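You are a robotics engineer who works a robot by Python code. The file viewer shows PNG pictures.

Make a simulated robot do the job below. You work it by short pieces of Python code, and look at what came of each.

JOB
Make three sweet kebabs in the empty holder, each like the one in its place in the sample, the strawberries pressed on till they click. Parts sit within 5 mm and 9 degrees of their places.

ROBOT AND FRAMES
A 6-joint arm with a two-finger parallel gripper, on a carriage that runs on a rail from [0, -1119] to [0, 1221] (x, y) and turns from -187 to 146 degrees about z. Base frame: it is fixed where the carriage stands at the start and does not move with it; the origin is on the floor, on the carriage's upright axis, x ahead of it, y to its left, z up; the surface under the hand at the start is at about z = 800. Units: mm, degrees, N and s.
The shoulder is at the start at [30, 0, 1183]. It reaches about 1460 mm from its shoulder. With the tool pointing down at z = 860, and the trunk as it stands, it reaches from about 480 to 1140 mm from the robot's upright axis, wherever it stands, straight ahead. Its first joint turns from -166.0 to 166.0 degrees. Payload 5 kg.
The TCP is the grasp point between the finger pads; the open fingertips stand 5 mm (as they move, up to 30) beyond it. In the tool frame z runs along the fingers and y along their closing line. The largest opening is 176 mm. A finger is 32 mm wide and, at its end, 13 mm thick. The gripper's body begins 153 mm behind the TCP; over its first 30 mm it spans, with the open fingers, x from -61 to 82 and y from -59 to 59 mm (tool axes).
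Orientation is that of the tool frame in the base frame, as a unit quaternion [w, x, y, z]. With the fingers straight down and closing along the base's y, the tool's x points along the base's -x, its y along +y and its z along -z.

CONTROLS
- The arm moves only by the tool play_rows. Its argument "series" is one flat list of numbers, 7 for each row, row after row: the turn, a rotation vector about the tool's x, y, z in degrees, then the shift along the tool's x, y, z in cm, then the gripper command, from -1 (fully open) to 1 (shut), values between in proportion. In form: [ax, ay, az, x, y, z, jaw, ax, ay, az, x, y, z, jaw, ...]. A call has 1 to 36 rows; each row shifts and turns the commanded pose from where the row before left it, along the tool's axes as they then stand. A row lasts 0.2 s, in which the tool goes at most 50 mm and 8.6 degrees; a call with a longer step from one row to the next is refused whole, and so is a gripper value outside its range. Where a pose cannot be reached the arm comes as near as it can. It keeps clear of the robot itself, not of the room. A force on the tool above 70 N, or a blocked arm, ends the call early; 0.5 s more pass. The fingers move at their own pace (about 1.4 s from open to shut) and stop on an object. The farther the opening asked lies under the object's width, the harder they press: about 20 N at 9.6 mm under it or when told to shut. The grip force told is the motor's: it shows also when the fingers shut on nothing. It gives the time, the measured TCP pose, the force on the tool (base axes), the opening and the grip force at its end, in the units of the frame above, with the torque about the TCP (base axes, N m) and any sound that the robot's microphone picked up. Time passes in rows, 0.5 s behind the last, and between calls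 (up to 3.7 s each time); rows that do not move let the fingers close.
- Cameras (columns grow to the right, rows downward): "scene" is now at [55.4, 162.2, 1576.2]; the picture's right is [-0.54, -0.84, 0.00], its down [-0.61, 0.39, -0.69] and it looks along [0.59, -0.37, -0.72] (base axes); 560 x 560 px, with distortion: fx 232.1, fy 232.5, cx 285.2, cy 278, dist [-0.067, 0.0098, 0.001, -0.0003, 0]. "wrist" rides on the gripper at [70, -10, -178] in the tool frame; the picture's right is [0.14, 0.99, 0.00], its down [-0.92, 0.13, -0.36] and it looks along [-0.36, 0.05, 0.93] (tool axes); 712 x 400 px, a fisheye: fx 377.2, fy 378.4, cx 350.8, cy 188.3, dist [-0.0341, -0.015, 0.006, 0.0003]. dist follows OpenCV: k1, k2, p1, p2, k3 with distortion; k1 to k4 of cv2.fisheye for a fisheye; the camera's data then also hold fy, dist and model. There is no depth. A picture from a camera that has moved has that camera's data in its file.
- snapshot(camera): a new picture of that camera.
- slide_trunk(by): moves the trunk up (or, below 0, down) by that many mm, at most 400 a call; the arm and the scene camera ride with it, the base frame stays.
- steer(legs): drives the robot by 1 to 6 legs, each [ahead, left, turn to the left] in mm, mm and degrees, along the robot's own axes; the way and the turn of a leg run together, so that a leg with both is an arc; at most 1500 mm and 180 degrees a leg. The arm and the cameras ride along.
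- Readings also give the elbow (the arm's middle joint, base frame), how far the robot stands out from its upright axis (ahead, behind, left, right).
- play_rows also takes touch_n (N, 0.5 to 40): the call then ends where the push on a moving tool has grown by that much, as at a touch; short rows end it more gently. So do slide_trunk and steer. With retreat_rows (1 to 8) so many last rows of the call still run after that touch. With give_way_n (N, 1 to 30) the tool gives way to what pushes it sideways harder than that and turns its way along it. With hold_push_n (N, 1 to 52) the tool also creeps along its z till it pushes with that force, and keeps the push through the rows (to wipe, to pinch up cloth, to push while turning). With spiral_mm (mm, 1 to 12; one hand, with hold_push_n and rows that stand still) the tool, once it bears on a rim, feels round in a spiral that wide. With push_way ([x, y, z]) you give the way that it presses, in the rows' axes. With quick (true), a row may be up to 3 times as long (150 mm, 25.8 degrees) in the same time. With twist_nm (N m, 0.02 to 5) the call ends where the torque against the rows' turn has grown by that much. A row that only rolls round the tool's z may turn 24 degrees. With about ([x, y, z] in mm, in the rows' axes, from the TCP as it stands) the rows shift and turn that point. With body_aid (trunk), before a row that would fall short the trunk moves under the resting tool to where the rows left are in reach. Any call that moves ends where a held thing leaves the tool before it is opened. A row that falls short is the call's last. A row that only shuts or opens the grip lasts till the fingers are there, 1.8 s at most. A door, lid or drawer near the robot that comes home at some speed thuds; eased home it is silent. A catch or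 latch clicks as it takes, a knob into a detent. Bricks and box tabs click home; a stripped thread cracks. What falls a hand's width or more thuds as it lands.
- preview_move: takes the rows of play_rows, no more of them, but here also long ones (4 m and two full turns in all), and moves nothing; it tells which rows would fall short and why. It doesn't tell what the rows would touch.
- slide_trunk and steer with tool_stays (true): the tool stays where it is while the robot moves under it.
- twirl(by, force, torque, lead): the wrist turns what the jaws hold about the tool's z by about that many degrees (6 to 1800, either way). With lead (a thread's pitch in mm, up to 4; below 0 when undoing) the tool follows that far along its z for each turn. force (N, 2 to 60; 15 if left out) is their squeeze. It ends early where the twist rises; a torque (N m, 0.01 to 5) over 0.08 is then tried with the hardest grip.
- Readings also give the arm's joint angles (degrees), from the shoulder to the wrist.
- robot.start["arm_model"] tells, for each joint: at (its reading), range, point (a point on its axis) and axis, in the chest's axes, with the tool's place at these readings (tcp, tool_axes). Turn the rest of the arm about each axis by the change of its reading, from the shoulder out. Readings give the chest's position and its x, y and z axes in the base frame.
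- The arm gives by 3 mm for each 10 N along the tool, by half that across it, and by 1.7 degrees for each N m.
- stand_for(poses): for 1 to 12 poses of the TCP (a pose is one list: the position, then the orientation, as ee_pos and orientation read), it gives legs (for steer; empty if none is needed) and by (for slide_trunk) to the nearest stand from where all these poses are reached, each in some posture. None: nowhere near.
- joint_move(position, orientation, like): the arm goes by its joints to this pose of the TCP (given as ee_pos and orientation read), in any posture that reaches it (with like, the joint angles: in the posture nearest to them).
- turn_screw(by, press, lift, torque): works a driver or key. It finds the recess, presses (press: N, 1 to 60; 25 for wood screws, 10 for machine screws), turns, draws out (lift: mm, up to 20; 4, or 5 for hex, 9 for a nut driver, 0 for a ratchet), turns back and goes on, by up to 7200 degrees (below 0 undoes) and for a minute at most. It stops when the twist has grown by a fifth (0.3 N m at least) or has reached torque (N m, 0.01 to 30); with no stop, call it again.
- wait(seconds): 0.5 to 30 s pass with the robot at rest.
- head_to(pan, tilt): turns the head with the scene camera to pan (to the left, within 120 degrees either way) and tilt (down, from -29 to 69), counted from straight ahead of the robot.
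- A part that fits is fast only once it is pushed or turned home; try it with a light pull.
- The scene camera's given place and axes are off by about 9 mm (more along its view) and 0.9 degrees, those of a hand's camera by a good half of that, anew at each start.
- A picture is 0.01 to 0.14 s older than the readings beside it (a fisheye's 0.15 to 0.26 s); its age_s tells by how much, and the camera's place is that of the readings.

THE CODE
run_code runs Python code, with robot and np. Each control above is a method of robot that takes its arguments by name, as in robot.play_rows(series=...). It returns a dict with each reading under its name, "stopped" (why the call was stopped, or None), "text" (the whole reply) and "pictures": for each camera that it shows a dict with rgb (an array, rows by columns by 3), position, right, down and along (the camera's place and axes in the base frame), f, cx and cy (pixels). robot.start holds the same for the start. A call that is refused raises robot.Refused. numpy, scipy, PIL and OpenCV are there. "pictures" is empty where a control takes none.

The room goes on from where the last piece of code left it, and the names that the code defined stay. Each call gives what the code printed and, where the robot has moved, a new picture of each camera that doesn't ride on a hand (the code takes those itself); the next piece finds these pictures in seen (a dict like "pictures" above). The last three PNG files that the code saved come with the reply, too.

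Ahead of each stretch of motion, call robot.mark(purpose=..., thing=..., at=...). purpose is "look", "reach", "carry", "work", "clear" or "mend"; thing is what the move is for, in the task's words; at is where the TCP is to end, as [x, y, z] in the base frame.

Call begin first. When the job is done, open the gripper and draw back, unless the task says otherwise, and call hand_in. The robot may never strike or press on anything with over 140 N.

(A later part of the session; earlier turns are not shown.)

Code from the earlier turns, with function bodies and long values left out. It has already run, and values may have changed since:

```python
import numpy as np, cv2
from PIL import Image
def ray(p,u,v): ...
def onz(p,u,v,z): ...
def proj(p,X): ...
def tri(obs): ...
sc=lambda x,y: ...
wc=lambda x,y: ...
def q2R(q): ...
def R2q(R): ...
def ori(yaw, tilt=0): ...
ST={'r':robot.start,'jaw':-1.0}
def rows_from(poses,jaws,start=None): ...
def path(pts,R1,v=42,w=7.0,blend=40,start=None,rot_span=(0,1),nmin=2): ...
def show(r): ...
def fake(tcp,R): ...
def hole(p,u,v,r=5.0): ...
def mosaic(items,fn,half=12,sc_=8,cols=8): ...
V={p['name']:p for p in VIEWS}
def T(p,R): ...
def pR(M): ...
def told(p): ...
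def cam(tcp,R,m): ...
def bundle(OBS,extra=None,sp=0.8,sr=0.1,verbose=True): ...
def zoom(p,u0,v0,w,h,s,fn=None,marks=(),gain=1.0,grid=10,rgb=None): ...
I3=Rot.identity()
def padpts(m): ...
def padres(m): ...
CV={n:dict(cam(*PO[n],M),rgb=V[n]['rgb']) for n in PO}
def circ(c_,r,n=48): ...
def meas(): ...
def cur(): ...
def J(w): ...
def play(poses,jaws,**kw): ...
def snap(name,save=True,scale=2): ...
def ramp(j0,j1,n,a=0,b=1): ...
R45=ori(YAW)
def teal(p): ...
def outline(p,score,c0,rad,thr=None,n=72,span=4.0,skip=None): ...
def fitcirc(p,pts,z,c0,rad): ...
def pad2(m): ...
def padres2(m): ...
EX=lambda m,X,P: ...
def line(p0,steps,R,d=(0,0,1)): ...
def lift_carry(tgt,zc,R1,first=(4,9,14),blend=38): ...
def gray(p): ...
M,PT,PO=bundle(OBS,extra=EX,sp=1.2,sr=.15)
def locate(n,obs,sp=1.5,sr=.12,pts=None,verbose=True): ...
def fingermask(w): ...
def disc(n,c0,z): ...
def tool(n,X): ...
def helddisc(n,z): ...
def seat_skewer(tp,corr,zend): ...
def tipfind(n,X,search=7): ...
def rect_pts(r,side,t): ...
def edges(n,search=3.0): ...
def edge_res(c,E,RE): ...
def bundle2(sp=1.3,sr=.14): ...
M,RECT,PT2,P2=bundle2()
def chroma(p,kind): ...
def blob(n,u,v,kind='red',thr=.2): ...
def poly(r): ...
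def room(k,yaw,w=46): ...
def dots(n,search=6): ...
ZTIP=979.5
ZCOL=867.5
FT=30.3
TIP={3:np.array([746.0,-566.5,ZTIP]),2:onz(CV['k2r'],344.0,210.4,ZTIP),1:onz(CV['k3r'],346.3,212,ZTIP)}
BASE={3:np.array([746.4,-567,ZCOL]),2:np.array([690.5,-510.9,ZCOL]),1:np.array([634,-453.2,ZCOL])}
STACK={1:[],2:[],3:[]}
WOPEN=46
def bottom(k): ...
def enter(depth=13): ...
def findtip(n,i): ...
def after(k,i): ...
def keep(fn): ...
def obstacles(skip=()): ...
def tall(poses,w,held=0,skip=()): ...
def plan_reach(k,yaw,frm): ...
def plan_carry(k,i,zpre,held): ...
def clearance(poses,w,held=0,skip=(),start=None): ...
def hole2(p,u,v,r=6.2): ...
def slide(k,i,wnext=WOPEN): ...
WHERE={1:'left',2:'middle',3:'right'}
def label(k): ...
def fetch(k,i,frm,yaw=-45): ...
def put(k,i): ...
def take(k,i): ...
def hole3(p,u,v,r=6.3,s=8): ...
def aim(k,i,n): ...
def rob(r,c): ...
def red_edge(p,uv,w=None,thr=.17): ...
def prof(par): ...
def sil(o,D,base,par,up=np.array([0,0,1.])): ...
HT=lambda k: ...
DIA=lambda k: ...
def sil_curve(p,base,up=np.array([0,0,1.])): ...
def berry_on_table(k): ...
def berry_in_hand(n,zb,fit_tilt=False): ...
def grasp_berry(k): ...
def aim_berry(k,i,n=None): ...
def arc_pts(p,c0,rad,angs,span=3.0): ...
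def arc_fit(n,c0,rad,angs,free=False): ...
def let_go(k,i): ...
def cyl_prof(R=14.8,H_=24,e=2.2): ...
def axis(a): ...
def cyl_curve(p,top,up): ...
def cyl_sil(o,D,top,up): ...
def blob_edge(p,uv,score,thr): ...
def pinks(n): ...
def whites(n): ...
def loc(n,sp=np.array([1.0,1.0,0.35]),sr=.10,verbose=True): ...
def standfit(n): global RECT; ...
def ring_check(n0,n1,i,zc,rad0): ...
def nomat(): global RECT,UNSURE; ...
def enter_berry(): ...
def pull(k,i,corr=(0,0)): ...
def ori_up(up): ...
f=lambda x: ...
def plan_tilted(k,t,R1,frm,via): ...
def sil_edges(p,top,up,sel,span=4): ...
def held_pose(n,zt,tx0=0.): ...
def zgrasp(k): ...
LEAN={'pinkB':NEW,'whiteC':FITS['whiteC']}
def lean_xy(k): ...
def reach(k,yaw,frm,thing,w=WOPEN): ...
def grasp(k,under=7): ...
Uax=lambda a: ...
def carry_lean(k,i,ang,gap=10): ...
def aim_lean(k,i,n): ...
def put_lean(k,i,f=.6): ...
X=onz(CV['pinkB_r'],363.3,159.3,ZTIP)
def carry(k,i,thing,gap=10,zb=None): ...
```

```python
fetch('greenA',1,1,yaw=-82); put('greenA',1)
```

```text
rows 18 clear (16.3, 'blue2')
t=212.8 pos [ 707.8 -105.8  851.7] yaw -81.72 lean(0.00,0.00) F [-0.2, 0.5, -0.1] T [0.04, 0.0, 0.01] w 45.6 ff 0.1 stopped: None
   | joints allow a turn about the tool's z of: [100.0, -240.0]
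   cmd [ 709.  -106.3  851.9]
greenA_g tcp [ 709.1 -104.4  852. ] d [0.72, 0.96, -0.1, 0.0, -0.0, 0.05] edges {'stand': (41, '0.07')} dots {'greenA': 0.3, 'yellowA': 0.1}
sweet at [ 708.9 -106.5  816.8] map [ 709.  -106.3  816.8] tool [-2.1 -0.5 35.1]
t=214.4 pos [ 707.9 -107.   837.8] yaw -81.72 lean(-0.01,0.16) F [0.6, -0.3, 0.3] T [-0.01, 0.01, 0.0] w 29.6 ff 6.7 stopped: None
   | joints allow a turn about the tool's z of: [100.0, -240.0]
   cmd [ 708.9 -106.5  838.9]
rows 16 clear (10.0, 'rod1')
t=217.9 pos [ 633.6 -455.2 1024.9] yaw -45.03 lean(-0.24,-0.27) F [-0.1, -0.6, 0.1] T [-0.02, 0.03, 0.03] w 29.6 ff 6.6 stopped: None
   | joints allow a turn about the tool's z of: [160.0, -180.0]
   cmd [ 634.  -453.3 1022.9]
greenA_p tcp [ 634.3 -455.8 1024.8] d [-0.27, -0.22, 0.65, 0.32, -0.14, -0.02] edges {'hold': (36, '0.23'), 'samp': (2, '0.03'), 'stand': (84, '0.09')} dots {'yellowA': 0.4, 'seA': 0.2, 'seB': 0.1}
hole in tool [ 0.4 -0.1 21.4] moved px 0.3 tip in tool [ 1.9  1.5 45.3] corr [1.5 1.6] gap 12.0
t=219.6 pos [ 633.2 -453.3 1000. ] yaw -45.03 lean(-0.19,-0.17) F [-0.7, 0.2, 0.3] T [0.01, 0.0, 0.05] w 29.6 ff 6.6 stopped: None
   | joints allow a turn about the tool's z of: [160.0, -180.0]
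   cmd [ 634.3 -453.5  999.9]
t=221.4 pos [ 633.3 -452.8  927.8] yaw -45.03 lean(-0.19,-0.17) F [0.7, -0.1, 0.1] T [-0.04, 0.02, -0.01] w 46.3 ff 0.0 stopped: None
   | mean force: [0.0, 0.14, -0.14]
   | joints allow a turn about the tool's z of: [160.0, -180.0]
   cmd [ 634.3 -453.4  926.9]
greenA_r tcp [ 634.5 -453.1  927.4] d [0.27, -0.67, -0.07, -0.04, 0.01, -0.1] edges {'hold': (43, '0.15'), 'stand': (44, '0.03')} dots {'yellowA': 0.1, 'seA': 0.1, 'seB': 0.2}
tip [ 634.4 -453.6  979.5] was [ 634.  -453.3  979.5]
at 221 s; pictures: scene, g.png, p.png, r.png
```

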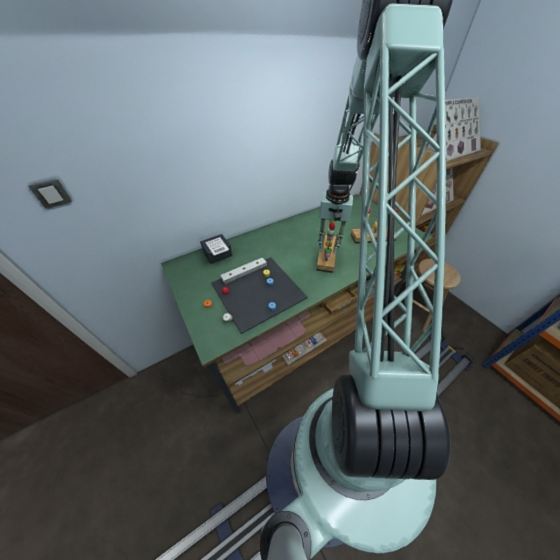

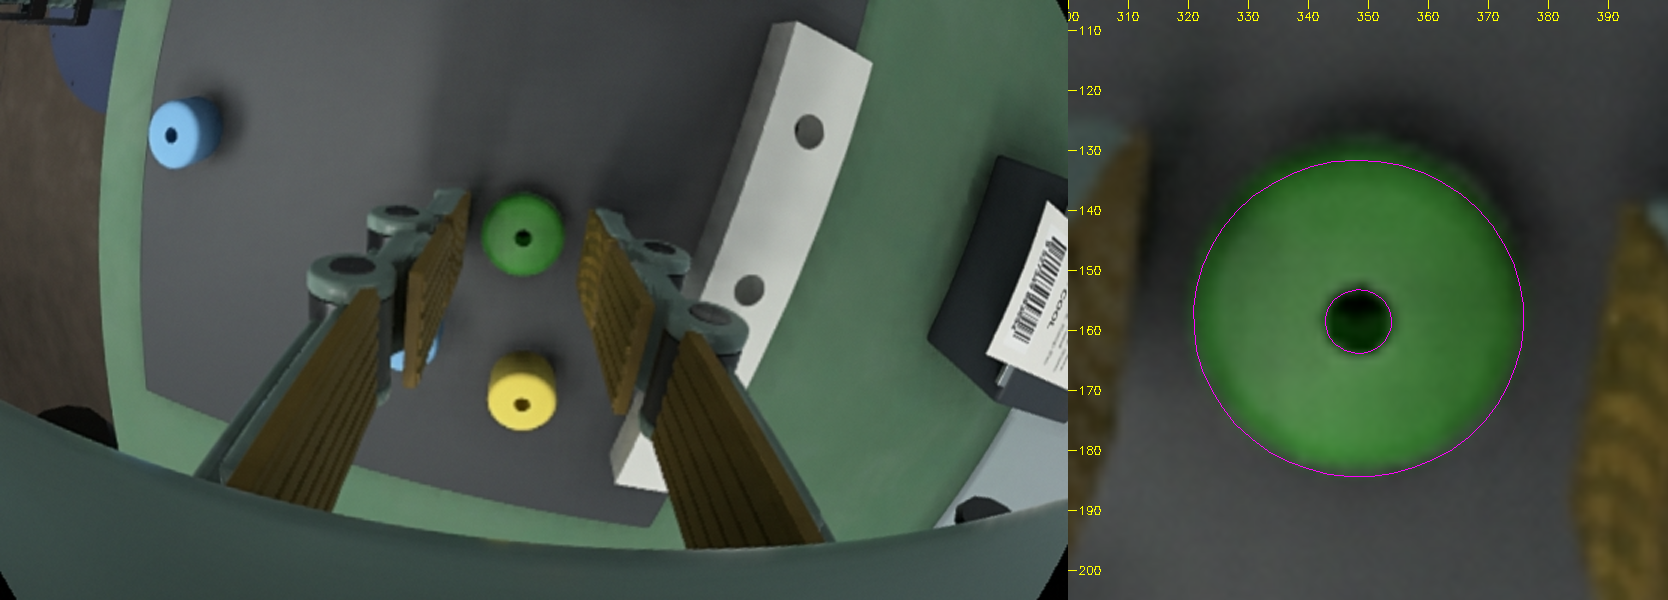

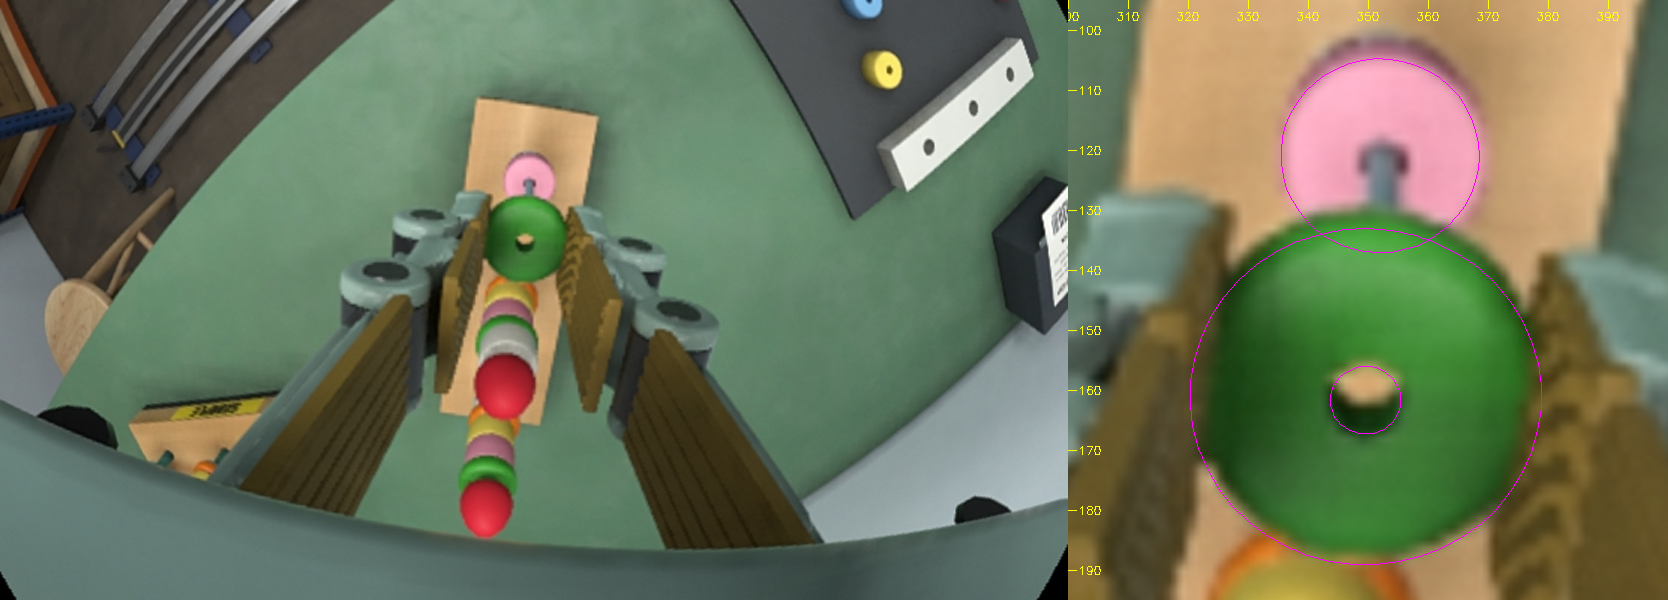

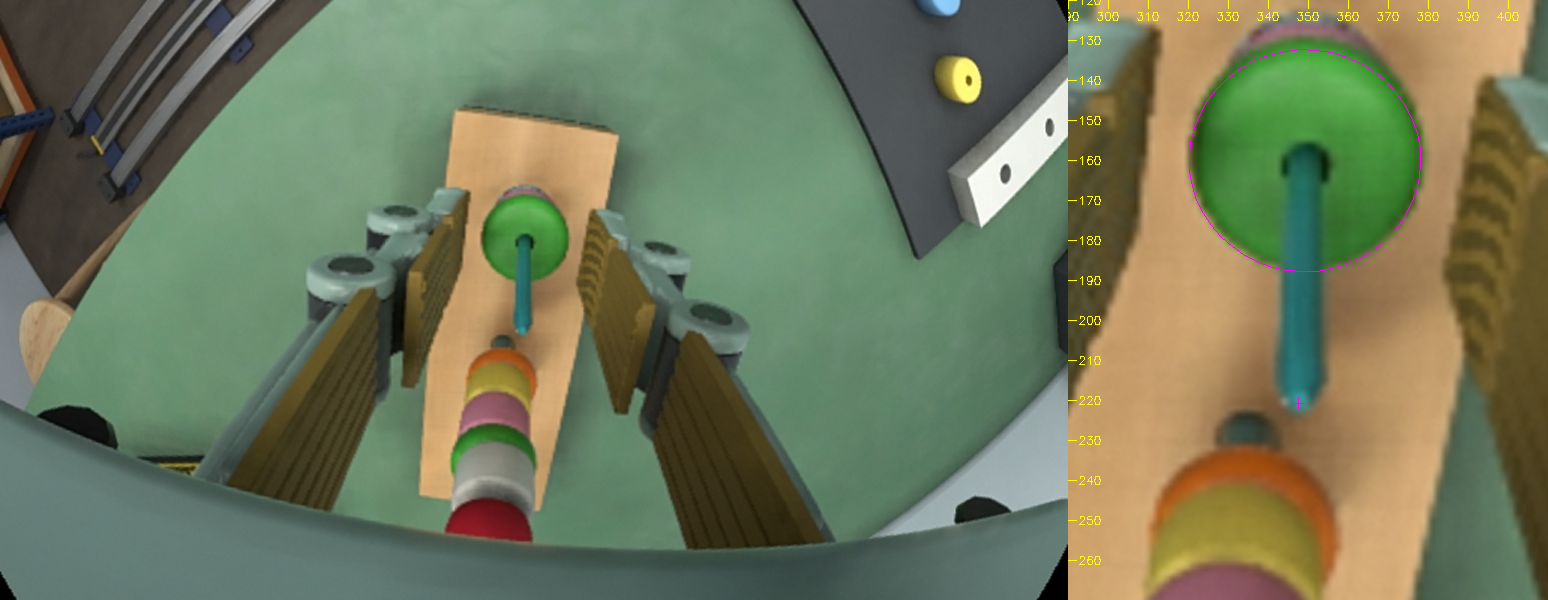

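```python
top,up=LEAN['whiteC']; n='pinkB_g'; uv=proj(CV[n],top)[0]
zoom(V[n],uv[0]-35,uv[1]-25,55,50,12,'a.png',marks=[cyl_curve(CV[n],top,up),uv])
PT['whiteC']=np.r_[lean_xy('whiteC'),top[2]]; print(PT['whiteC'],np.degrees(np.arctan2(-up[1],-up[0])))
```

```text
[602.1  76.4 824.7] -78.75517284128664
at 221 s; pictures: a.png
```

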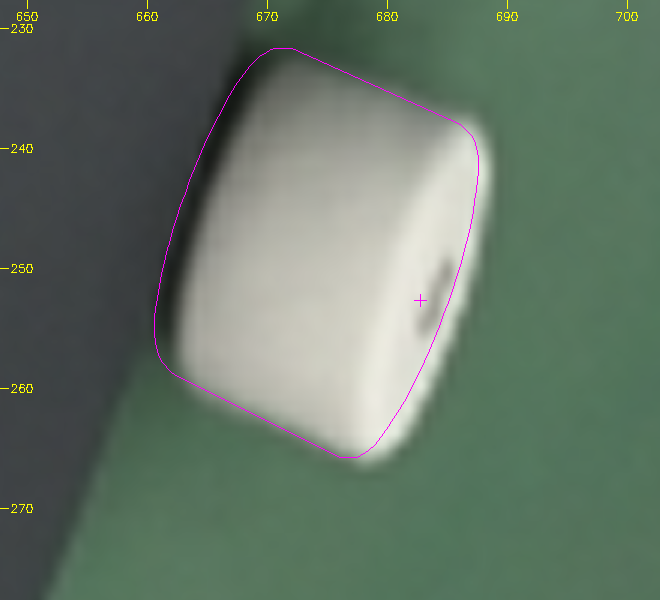

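```python
LEAN['whiteC']=(np.r_[top[:2],825.6],up); PT['whiteC']=np.r_[lean_xy('whiteC'),825.6]
reach('whiteC',-80,1,'white sweet for the left kebab'); keep('g.png')
```

```text
rows 21 clear (19.5, 'rod1')
t=225.8 pos [599.   76.3 849.4] yaw -79.77 lean(-0.01,0.16) F [0.6, 0.1, -0.1] T [-0.01, 0.08, 0.0] w 46.3 ff 0.0 stopped: None
   | joints allow a turn about the tool's z of: [80.0, -260.0]
   cmd [602.2  76.1 851.9]
whiteC_g tcp [600.8  75.6 848.6] d [0.97, -0.91, 0.08, -0.0, -0.02, -0.03] edges {} dots {'orangeB': 2.9}
top at [601.4  79.5 825.6] was [601.5  79.5 825.6]
tool [ 0.2  1.4 23. ]
at 226 s; pictures: scene, g.png
```

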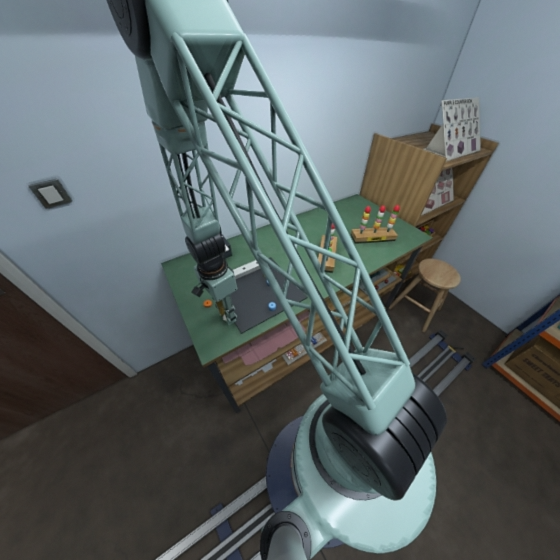

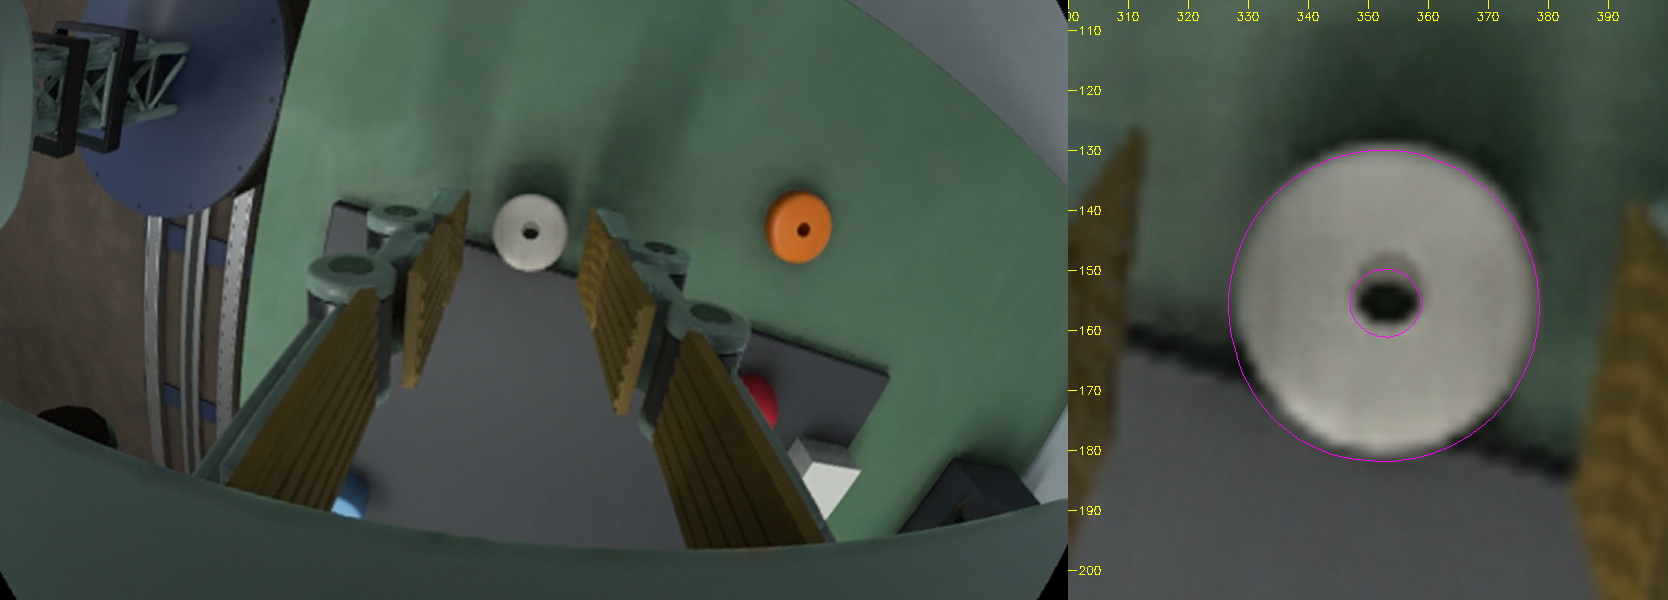

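```python
n='whiteC_g'; o={'orangeB':hole(V[n],535.5,152.6,r=6),'wC':(353.3,153.3)}
pts={'orangeB':PT['orangeB'],'wC':np.array([601.5,79.5,825.6])}; RB=np.zeros(3)
print(o); keepPO,keepCV=PO[n],CV[n]
locate(n,o,sp=3,sr=.1,pts=pts)
pp=outline(CV[n],chroma(V[n],'orange'),PT['orangeB']-[0,0,6],16.7,thr=.1); print(fitcirc(CV[n],pp,802.8,PT['orangeB'],16.7))
print(fitcirc(keepCV,pp,802.8,PT['orangeB'],16.7), 'orangeB from earlier', onz(CV['orangeA_g'],*hole(V['orangeA_g'],478.5,152,r=7),808.8))
PO[n],CV[n]=keepPO,keepCV; print(V[n]['tcp'],told(V[n])[0])
```

```text
{'orangeB': (np.float64(535.3081861270665), np.float64(152.88171336114303)), 'wC': (353.3, 153.3)}
whiteC_g tcp [600.5  75.8 853.3] d [0.72, -0.67, 4.81, 0.01, 0.04, 0.2] res {'orangeB': [0.1, -0.6], 'wC': [-0.0, 0.4]}
(array([721.2, 117.6,  17.7]), np.float64(0.24589270263911267))
(array([718.8, 117.2,  17.4]), np.float64(0.24777727387612458)) orangeB from earlier [720.  118.  808.8]
[599.   76.3 849.4] [599.8  76.5 848.5]
at 226 s; pictures: none, as the robot has not moved
```

```python
X=onz(CV[n],353.3,153.3,825.6); LEAN['whiteC']=(X,up); ST['obj']=np.r_[lean_xy('whiteC'),825.6]; print(tool(n,ST['obj']))
ST['cmd']=(np.r_[PO[n][0][:2],849.3],cur()[1])
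r=grasp('whiteC',under=8.5); print(ST['ztop'])
Image.fromarray(np.hstack([zoom(V['whiteC_c'],305,115,90,90,8,gain=1.5),zoom(V['whiteC_c'],335,145,30,30,24,gain=1.8,grid=5)])).save('c.png')
```

```text
[ 1.5  1.4 23. ]
t=227.3 pos [602.7  77.7 841.5] yaw -79.86 lean(0.31,0.19) F [-0.5, 0.5, 0.8] T [-0.01, -0.01, 0.0] w 29.3 ff 14.4 stopped: None
   | joints allow a turn about the tool's z of: [80.0, -260.0]
   cmd [601.9  77.3 838.9]
14.101965758954293
at 227 s; pictures: scene, c.png
```

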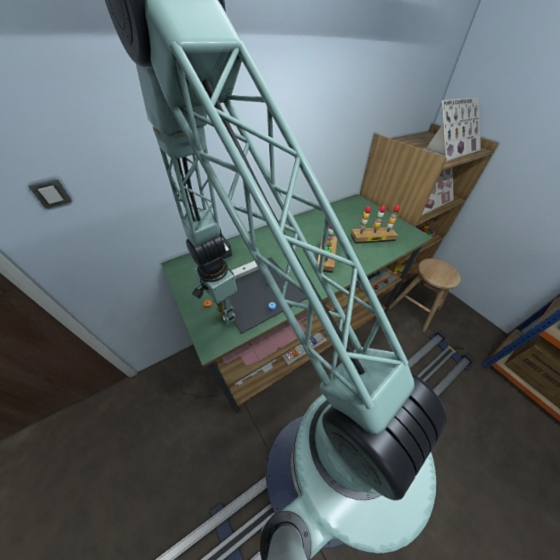

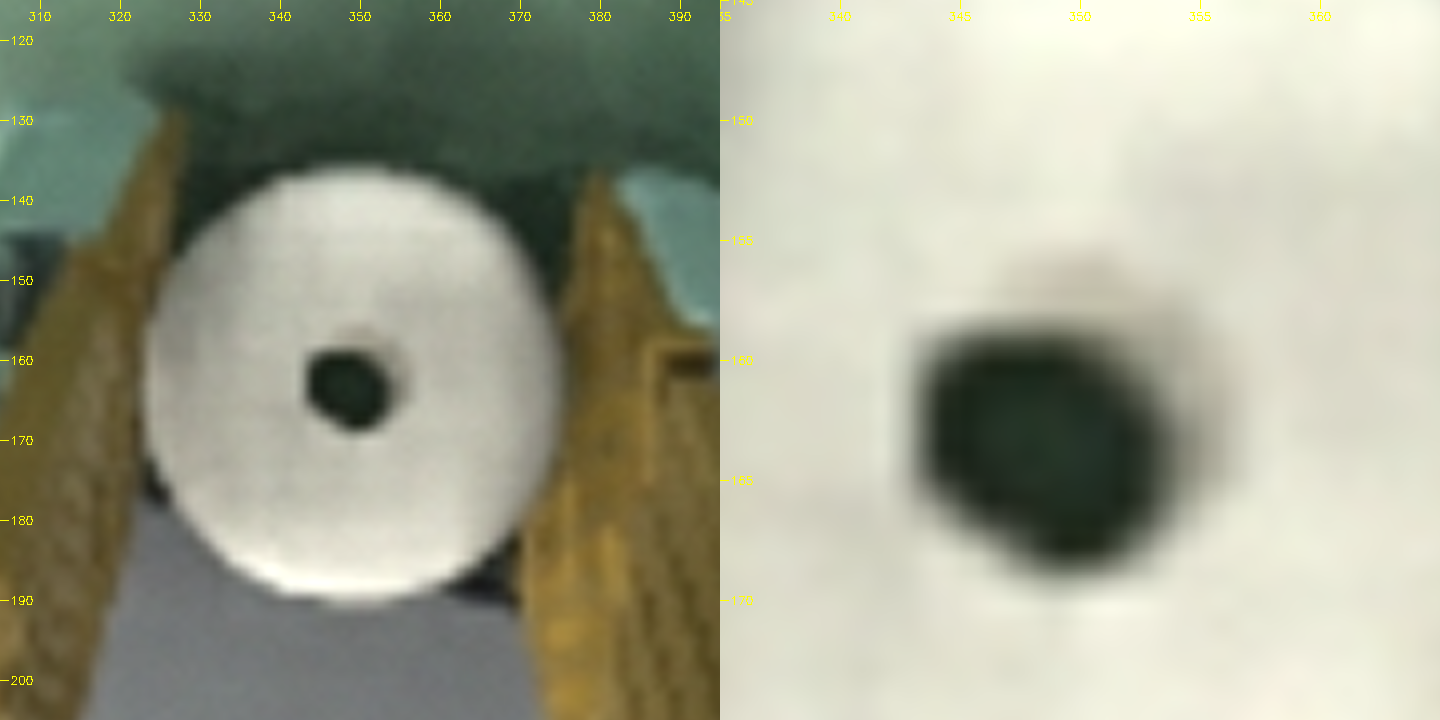

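```python
ST['ztop']=15.0
def carry_lean(k,i,ang,uv,gap=10):
    c=cam([0,0,0],I3,M); h=onz(c,*uv,ST['ztop']); b=h-24*Uax(ang); ST['uc']=uv
    R1=ori(-45,-ang); t=TIP[i]+[0,0,gap]-R1.apply(b); ST['b'],ST['Rt'],ST['h']=b,R1,h; print('top',h,'bottom',b,proj(c,b),'tcp',t)
    p0,R0=cur(); d=t[:2]-p0[:2]; L=np.linalg.norm(d); d/=L; zc=t[2]+22
    a=line(p0,[5,12],R0); a=a+path([[*p0[:2],p0[2]+85],[*(t[:2]-d*min(100,L*.5)),zc],[*t[:2],zc],t],R1,blend=[45,60,24],start=a[-1],rot_span=(.15,.85),v=42); a=a+[a[-1]]
    cl=clearance(a[3:],30,held=0,skip=(k,),start=a[2]); print('clear',cl); assert cl[0]>8
    pv=robot.preview_move(series=rows_from(a,[ST['jaw']]*len(a)))['text']; assert 'every row' in pv,pv
    seat=ZCOL+sum(HT(x) for x in STACK[i])
    robot.mark(purpose='carry',thing='%s onto the %s skewer'%(label(k),WHERE[i]),at=[float(x) for x in (np.r_[BASE[i][:2],seat]-R1.apply(b)).round()])
    play(a,ST['jaw']); n=k+'_p'; snap(n,save=False); tp,tR=loc(n); ST['cmd']=(tp.copy(),R1); aim_lean(k,i,n)
carry_lean('whiteC',1,20.0,(349.8,162.3))
```

```text
top [ 2.  -0.2 15. ] bottom [-6.2 -0.2 37.6] [[347.9 164. ]] tcp [ 639.5 -458.4 1026.9]
clear (20.8, 'rod1')
t=231.7 pos [ 639.4 -457.7 1029.5] yaw -45.11 lean(-13.71,13.76) F [1.1, -0.7, 0.6] T [-0.02, -0.03, 0.0] w 29.3 ff 14.5 stopped: None
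   | joints allow a turn about the tool's z of: [160.0, -170.0]
   cmd [ 639.5 -458.4 1026.9]
whiteC_p tcp [ 639.9 -458.4 1028.9] d [-0.03, -0.6, 0.0, 0.07, 0.01, -0.04] edges {'hold': (28, '0.27'), 'stand': (84, '0.09')} dots {'yellowA': 0.2, 'blue2': 0.3, 'seA': 0.1, 'seB': 0.1}
hole px [349.7 162.8] at grip [349.8 162.3] tip minus hole (base axes) [ -0.5   0.  -12. ]
at 232 s; pictures: scene, p.png
```

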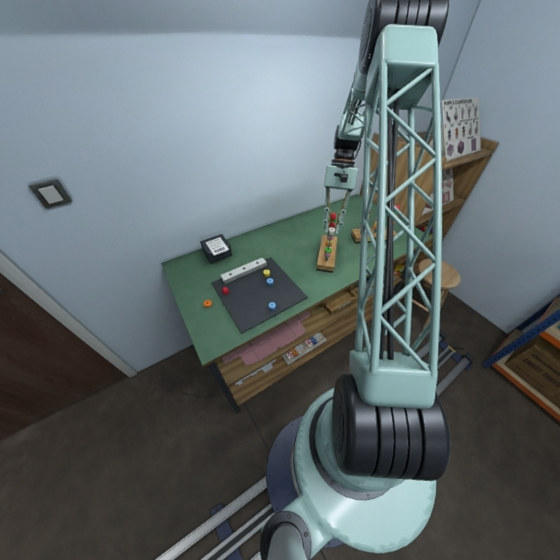

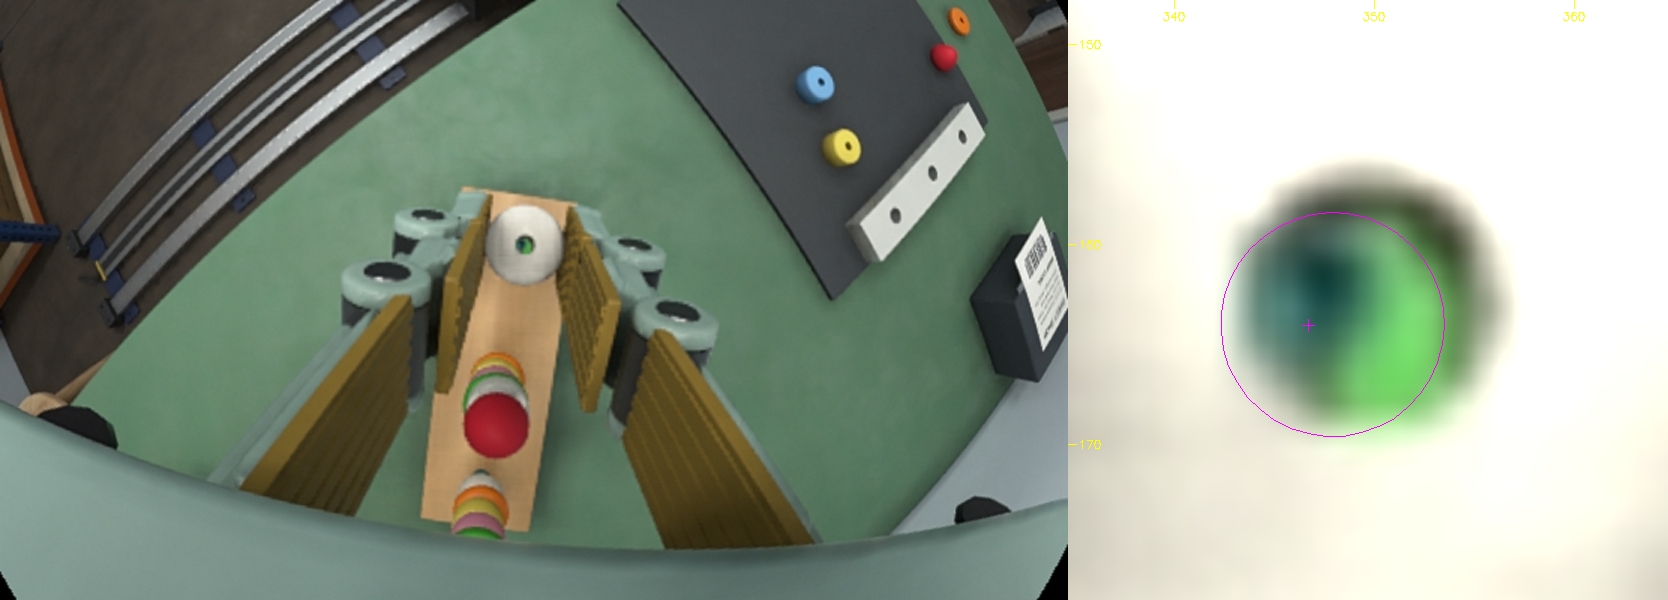

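```python
ST['dw']=ST['dw']+R45.apply([.8,0,0]); put_lean('whiteC',1,f=1.0)
```

```text
t=233.3 pos [ 638.1 -458.1 1001.9] yaw -45.02 lean(-13.79,13.89) F [0.0, -0.4, 0.2] T [0.01, 0.05, -0.02] w 29.3 ff 14.9 stopped: None
   | joints allow a turn about the tool's z of: [160.0, -170.0]
   cmd [ 638.9 -457.8 1003.9]
t=234.7 pos [ 639.1 -455.7  941.8] yaw -44.99 lean(-13.93,13.83) F [0.8, 0.0, -0.5] T [0.0, -0.01, 0.01] w 45.4 ff 0.1 stopped: None
   | mean force: [-0.32, 0.24, 0.67]
   | joints allow a turn about the tool's z of: [160.0, -170.0]
   cmd [ 638.6 -457.6  942.9]
whiteC_r tcp [ 639.6 -456.9  941.8] d [0.41, -0.73, 0.02, -0.03, -0.0, -0.04] edges {'hold': (30, '0.17'), 'stand': (84, '0.04')} dots {'yellowA': 0.1, 'blue2': 0.2, 'seA': 0.0, 'seB': 0.2}
at 235 s; pictures: scene, r.png
```

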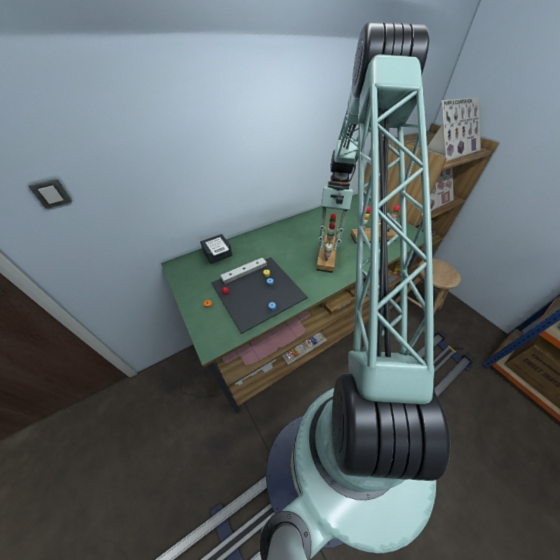

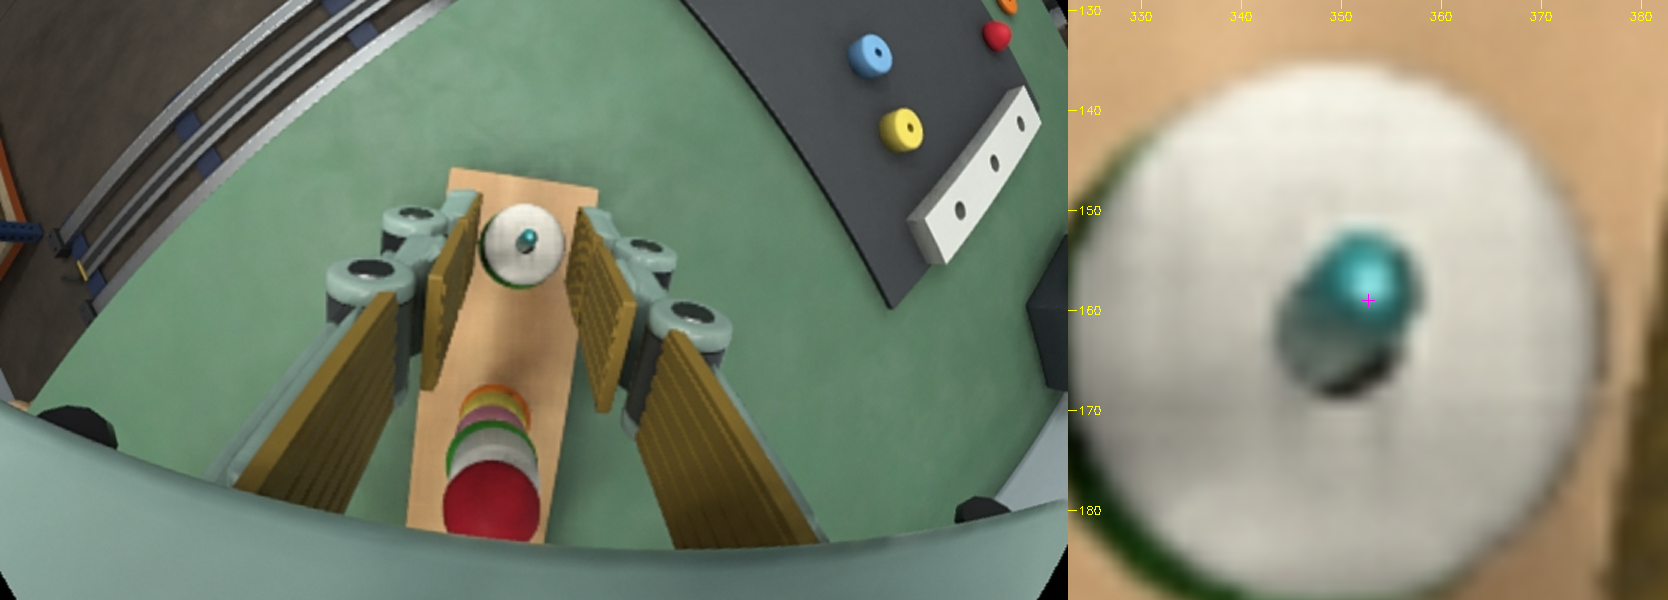

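```python
TIP[1]=onz(CV['whiteC_r'],352.7,157.2,ZTIP); print(TIP[1])
_zg2=zgrasp
zgrasp=lambda k:_zg2(k)+(0.8 if k=='orangeB' else 0)
fetch('orangeB',1,1); put('orangeB',1)
```

```text
[ 633.8 -453.2  979.5]
rows 22 clear (18.4, 'rod1')
t=239.4 pos [717.1 118.2 843.3] yaw -45.18 lean(-0.06,0.15) F [0.1, -0.3, -0.3] T [0.0, -0.02, -0.02] w 45.4 ff 0.1 stopped: None
   | joints allow a turn about the tool's z of: [110.0, -220.0]
   cmd [720.  118.1 843.1]
orangeB_g tcp [718.9 118.7 842.9] d [0.68, 0.62, -0.24, 0.04, 0.03, 0.06] edges {'stand': (11, '0.46')} dots {'orangeB': 0.5}
sweet at [720.4 118.2 808.7] map [720.  118.1 808.7] tool [-1.5  0.7 34.2]
t=241.5 pos [719.6 117.8 830.4] yaw -45.18 lean(-0.06,0.15) F [0.3, -1.6, -0.1] T [0.0, -0.02, -0.02] w 34.1 ff 11.2 stopped: None
   | joints allow a turn about the tool's z of: [120.0, -220.0]
   cmd [720.4 118.2 830.1]
rows 21 clear (10.0, 'rod1')
t=246.0 pos [ 633.3 -453.3 1023.7] yaw -45.18 lean(-0.03,-0.36) F [-0.1, -0.5, -0.1] T [-0.03, -0.04, -0.02] w 34.1 ff 11.9 stopped: None
   | joints allow a turn about the tool's z of: [160.0, -180.0]
   cmd [ 633.8 -453.2 1022.8]
orangeB_p tcp [ 634.2 -453.8 1022.8] d [0.1, -0.46, -0.14, 0.05, 0.02, -0.0] edges {'hold': (40, '0.24'), 'samp': (2, '0.67'), 'stand': (84, '0.07')} dots {'yellowA': 0.1, 'seA': 0.2, 'seB': 0.2}
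hole in tool [ 1.2 -0.1 21.3] moved px 0.3 tip in tool [ 0.9  0.3 43.3] corr [-0.3  0.4] gap 10.0
t=247.6 pos [ 633.4 -454.1  999.6] yaw -45.18 lean(0.06,-0.15) F [1.0, -0.9, -0.4] T [0.04, 0.03, -0.04] w 34.1 ff 11.7 stopped: None
   | joints allow a turn about the tool's z of: [160.0, -180.0]
   cmd [ 634.7 -453.8  999.8]
t=248.9 pos [ 634.7 -453.1  964.1] yaw -45.28 lean(-0.19,-0.17) F [0.3, -0.1, -1.4] T [0.02, 0.04, 0.02] w 46.2 ff 0.2 stopped: None
   | mean force: [0.3, -0.03, -0.57]
   | joints allow a turn about the tool's z of: [160.0, -180.0]
   cmd [ 634.8 -453.9  962.8]
orangeB_r tcp [ 635.4 -454.4  964.3] d [0.34, -0.52, -0.01, -0.01, -0.0, 0.02] edges {'hold': (45, '0.17'), 'stand': (58, '0.03')} dots {'yellowA': 0.1, 'seA': 0.0, 'seB': 0.2}
tip [ 633.9 -453.   979.5] was [ 633.8 -453.2  979.5]
at 249 s; pictures: scene, g.png, p.png, r.png
```

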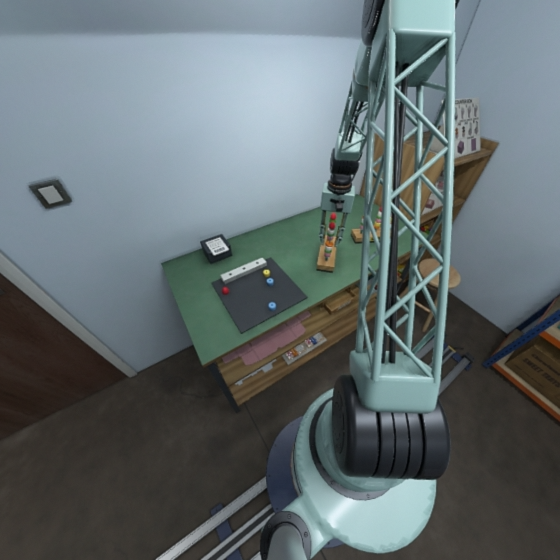

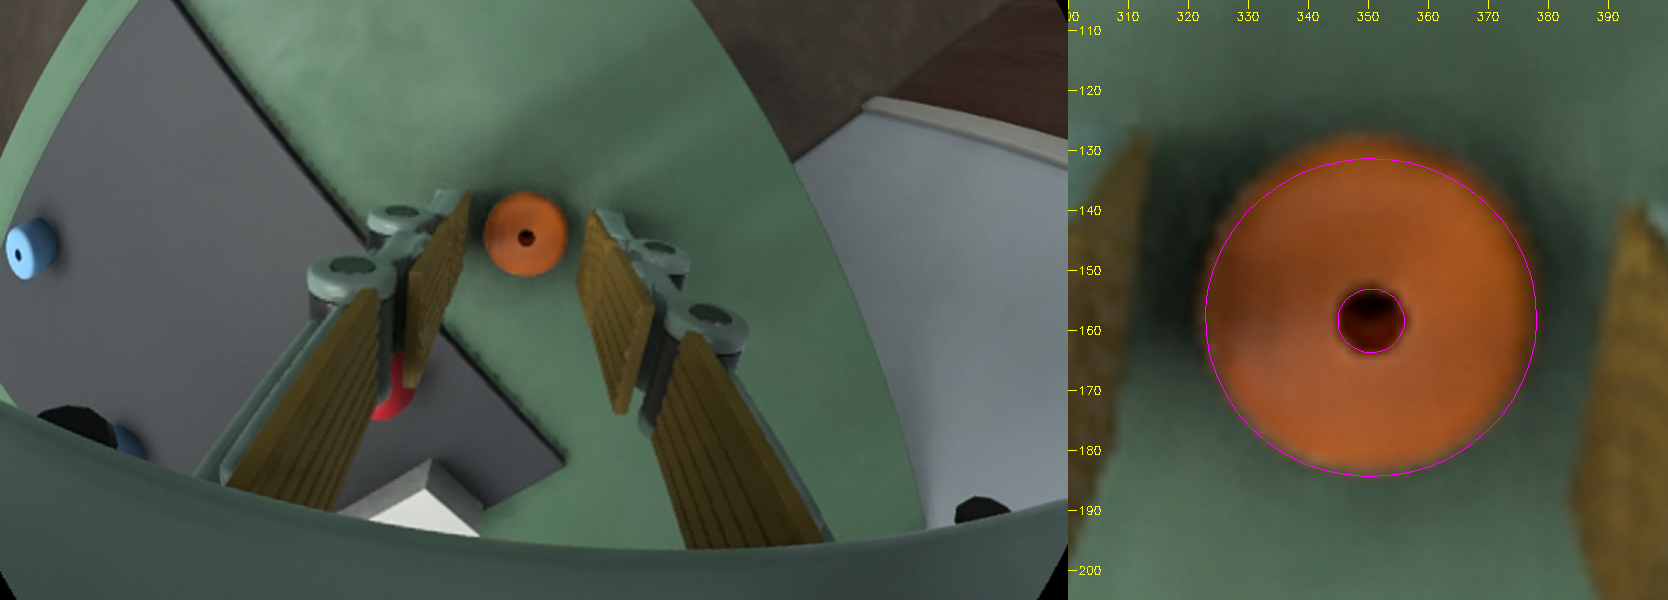

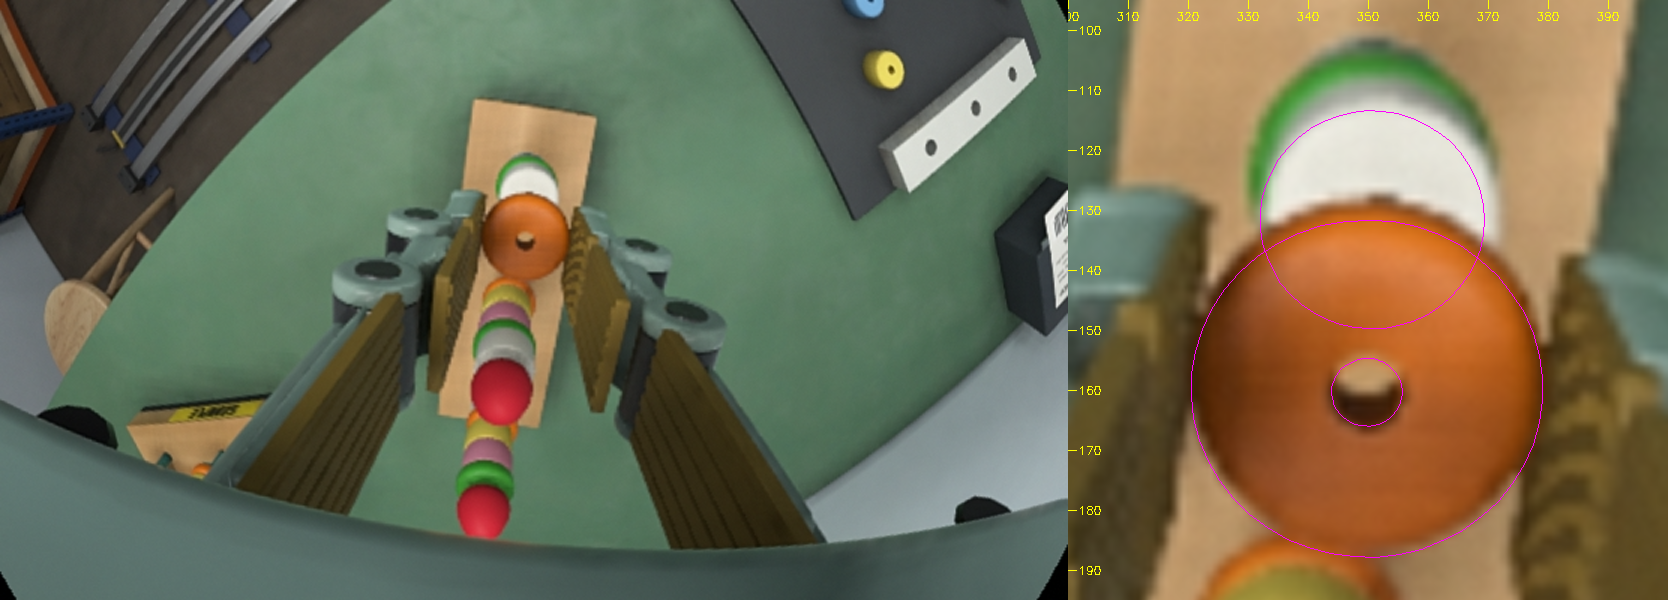

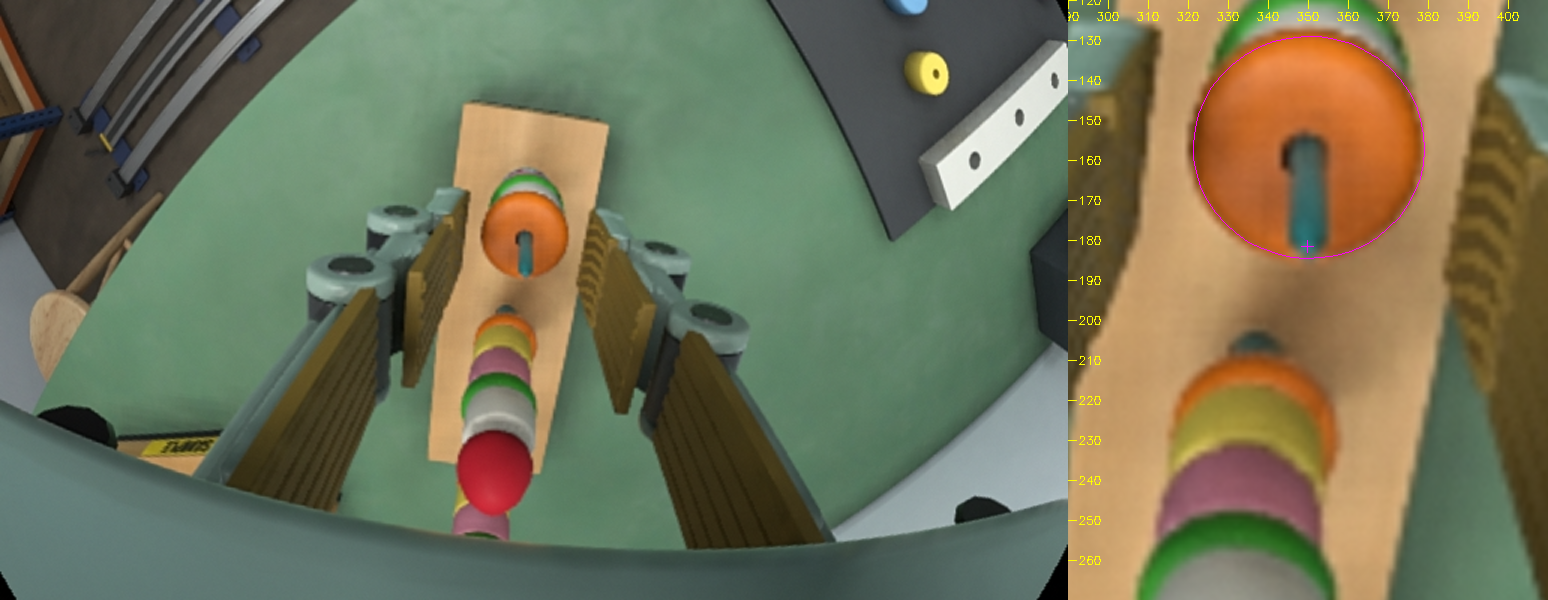

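```python
print([(y,room('yellowA',y)) for y in(-45,-35,-25)])
fetch('yellowA',1,1,yaw=-38); put('yellowA',1)
```

```text
[(-45, (16.012965890035975, 'stand')), (-35, (19.513898145245722, 'stand')), (-25, (24.115337612246222, 'stand'))]
rows 15 clear (20.0, 'rod1')
t=252.2 pos [ 726.5 -173.8  854.8] yaw -38.17 lean(-0.04,-0.11) F [-0.5, 0.0, 0.4] T [0.01, 0.0, -0.01] w 46.2 ff 0.1 stopped: None
   | joints allow a turn about the tool's z of: [150.0, -190.0]
   cmd [ 728.5 -174.2  854.1]
yellowA_g tcp [ 727.9 -174.1  854.1] d [0.9, 0.35, -0.61, -0.07, 0.03, 0.02] edges {'hold': (16, '0.13'), 'stand': (60, '0.08')} dots {'yellowA': 0.8, 'blue2': 0.4}
sweet at [ 728.5 -174.4  828.8] map [ 728.5 -174.2  828.8] tool [-0.6  0.3 25.3]
t=254.3 pos [ 728.  -174.9  840.7] yaw -38.17 lean(-0.04,-0.11) F [0.0, 0.1, 0.0] T [-0.01, 0.0, -0.01] w 28.8 ff 11.6 stopped: None
   | joints allow a turn about the tool's z of: [150.0, -190.0]
   cmd [ 728.5 -174.4  841.1]
rows 15 clear (10.0, 'rod1')
t=257.7 pos [ 633.2 -452.7 1025.5] yaw -44.82 lean(0.11,-0.04) F [0.3, 0.8, 0.8] T [0.0, 0.01, 0.0] w 28.8 ff 11.5 stopped: None
   | joints allow a turn about the tool's z of: [160.0, -180.0]
   cmd [ 633.9 -453.  1025.5]
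yellowA_p tcp [ 633.5 -453.  1025.3] d [-0.1, -0.03, -0.18, -0.02, 0.04, -0.02] edges {'hold': (36, '0.15'), 'samp': (2, '0.59'), 'stand': (84, '0.05')} dots {'seA': 0.1, 'seB': 0.2}
hole in tool [-0.3  0.  12. ] moved px 0.2 tip in tool [-0.2  0.3 45.8] corr [0.1 0.3] gap 9.9
t=259.2 pos [ 633.  -451.8 1002.6] yaw -45.03 lean(0.11,-0.04) F [-0.5, 1.0, -1.0] T [0.05, 0.05, -0.02] w 28.8 ff 11.9 stopped: None
   | joints allow a turn about the tool's z of: [160.0, -180.0]
   cmd [ 633.6 -452.7 1002.5]
t=260.5 pos [ 633.9 -452.5  976.6] yaw -44.92 lean(-0.17,0.19) F [0.2, -0.5, 0.5] T [-0.02, -0.01, 0.0] w 46.3 ff 0.0 stopped: None
   | mean force: [0.28, -0.07, 0.38]
   | joints allow a turn about the tool's z of: [160.0, -180.0]
   cmd [ 633.7 -452.8  977.5]
yellowA_r tcp [ 634.5 -453.1  976.2] d [0.29, -0.52, -0.0, -0.05, 0.0, 0.0] edges {'hold': (43, '0.17'), 'stand': (63, '0.03')} dots {'seA': 0.0, 'seB': 0.2}
tip [ 634.1 -453.2  979.5] was [ 633.9 -453.   979.5]
at 261 s; pictures: scene, g.png, p.png, r.png
```

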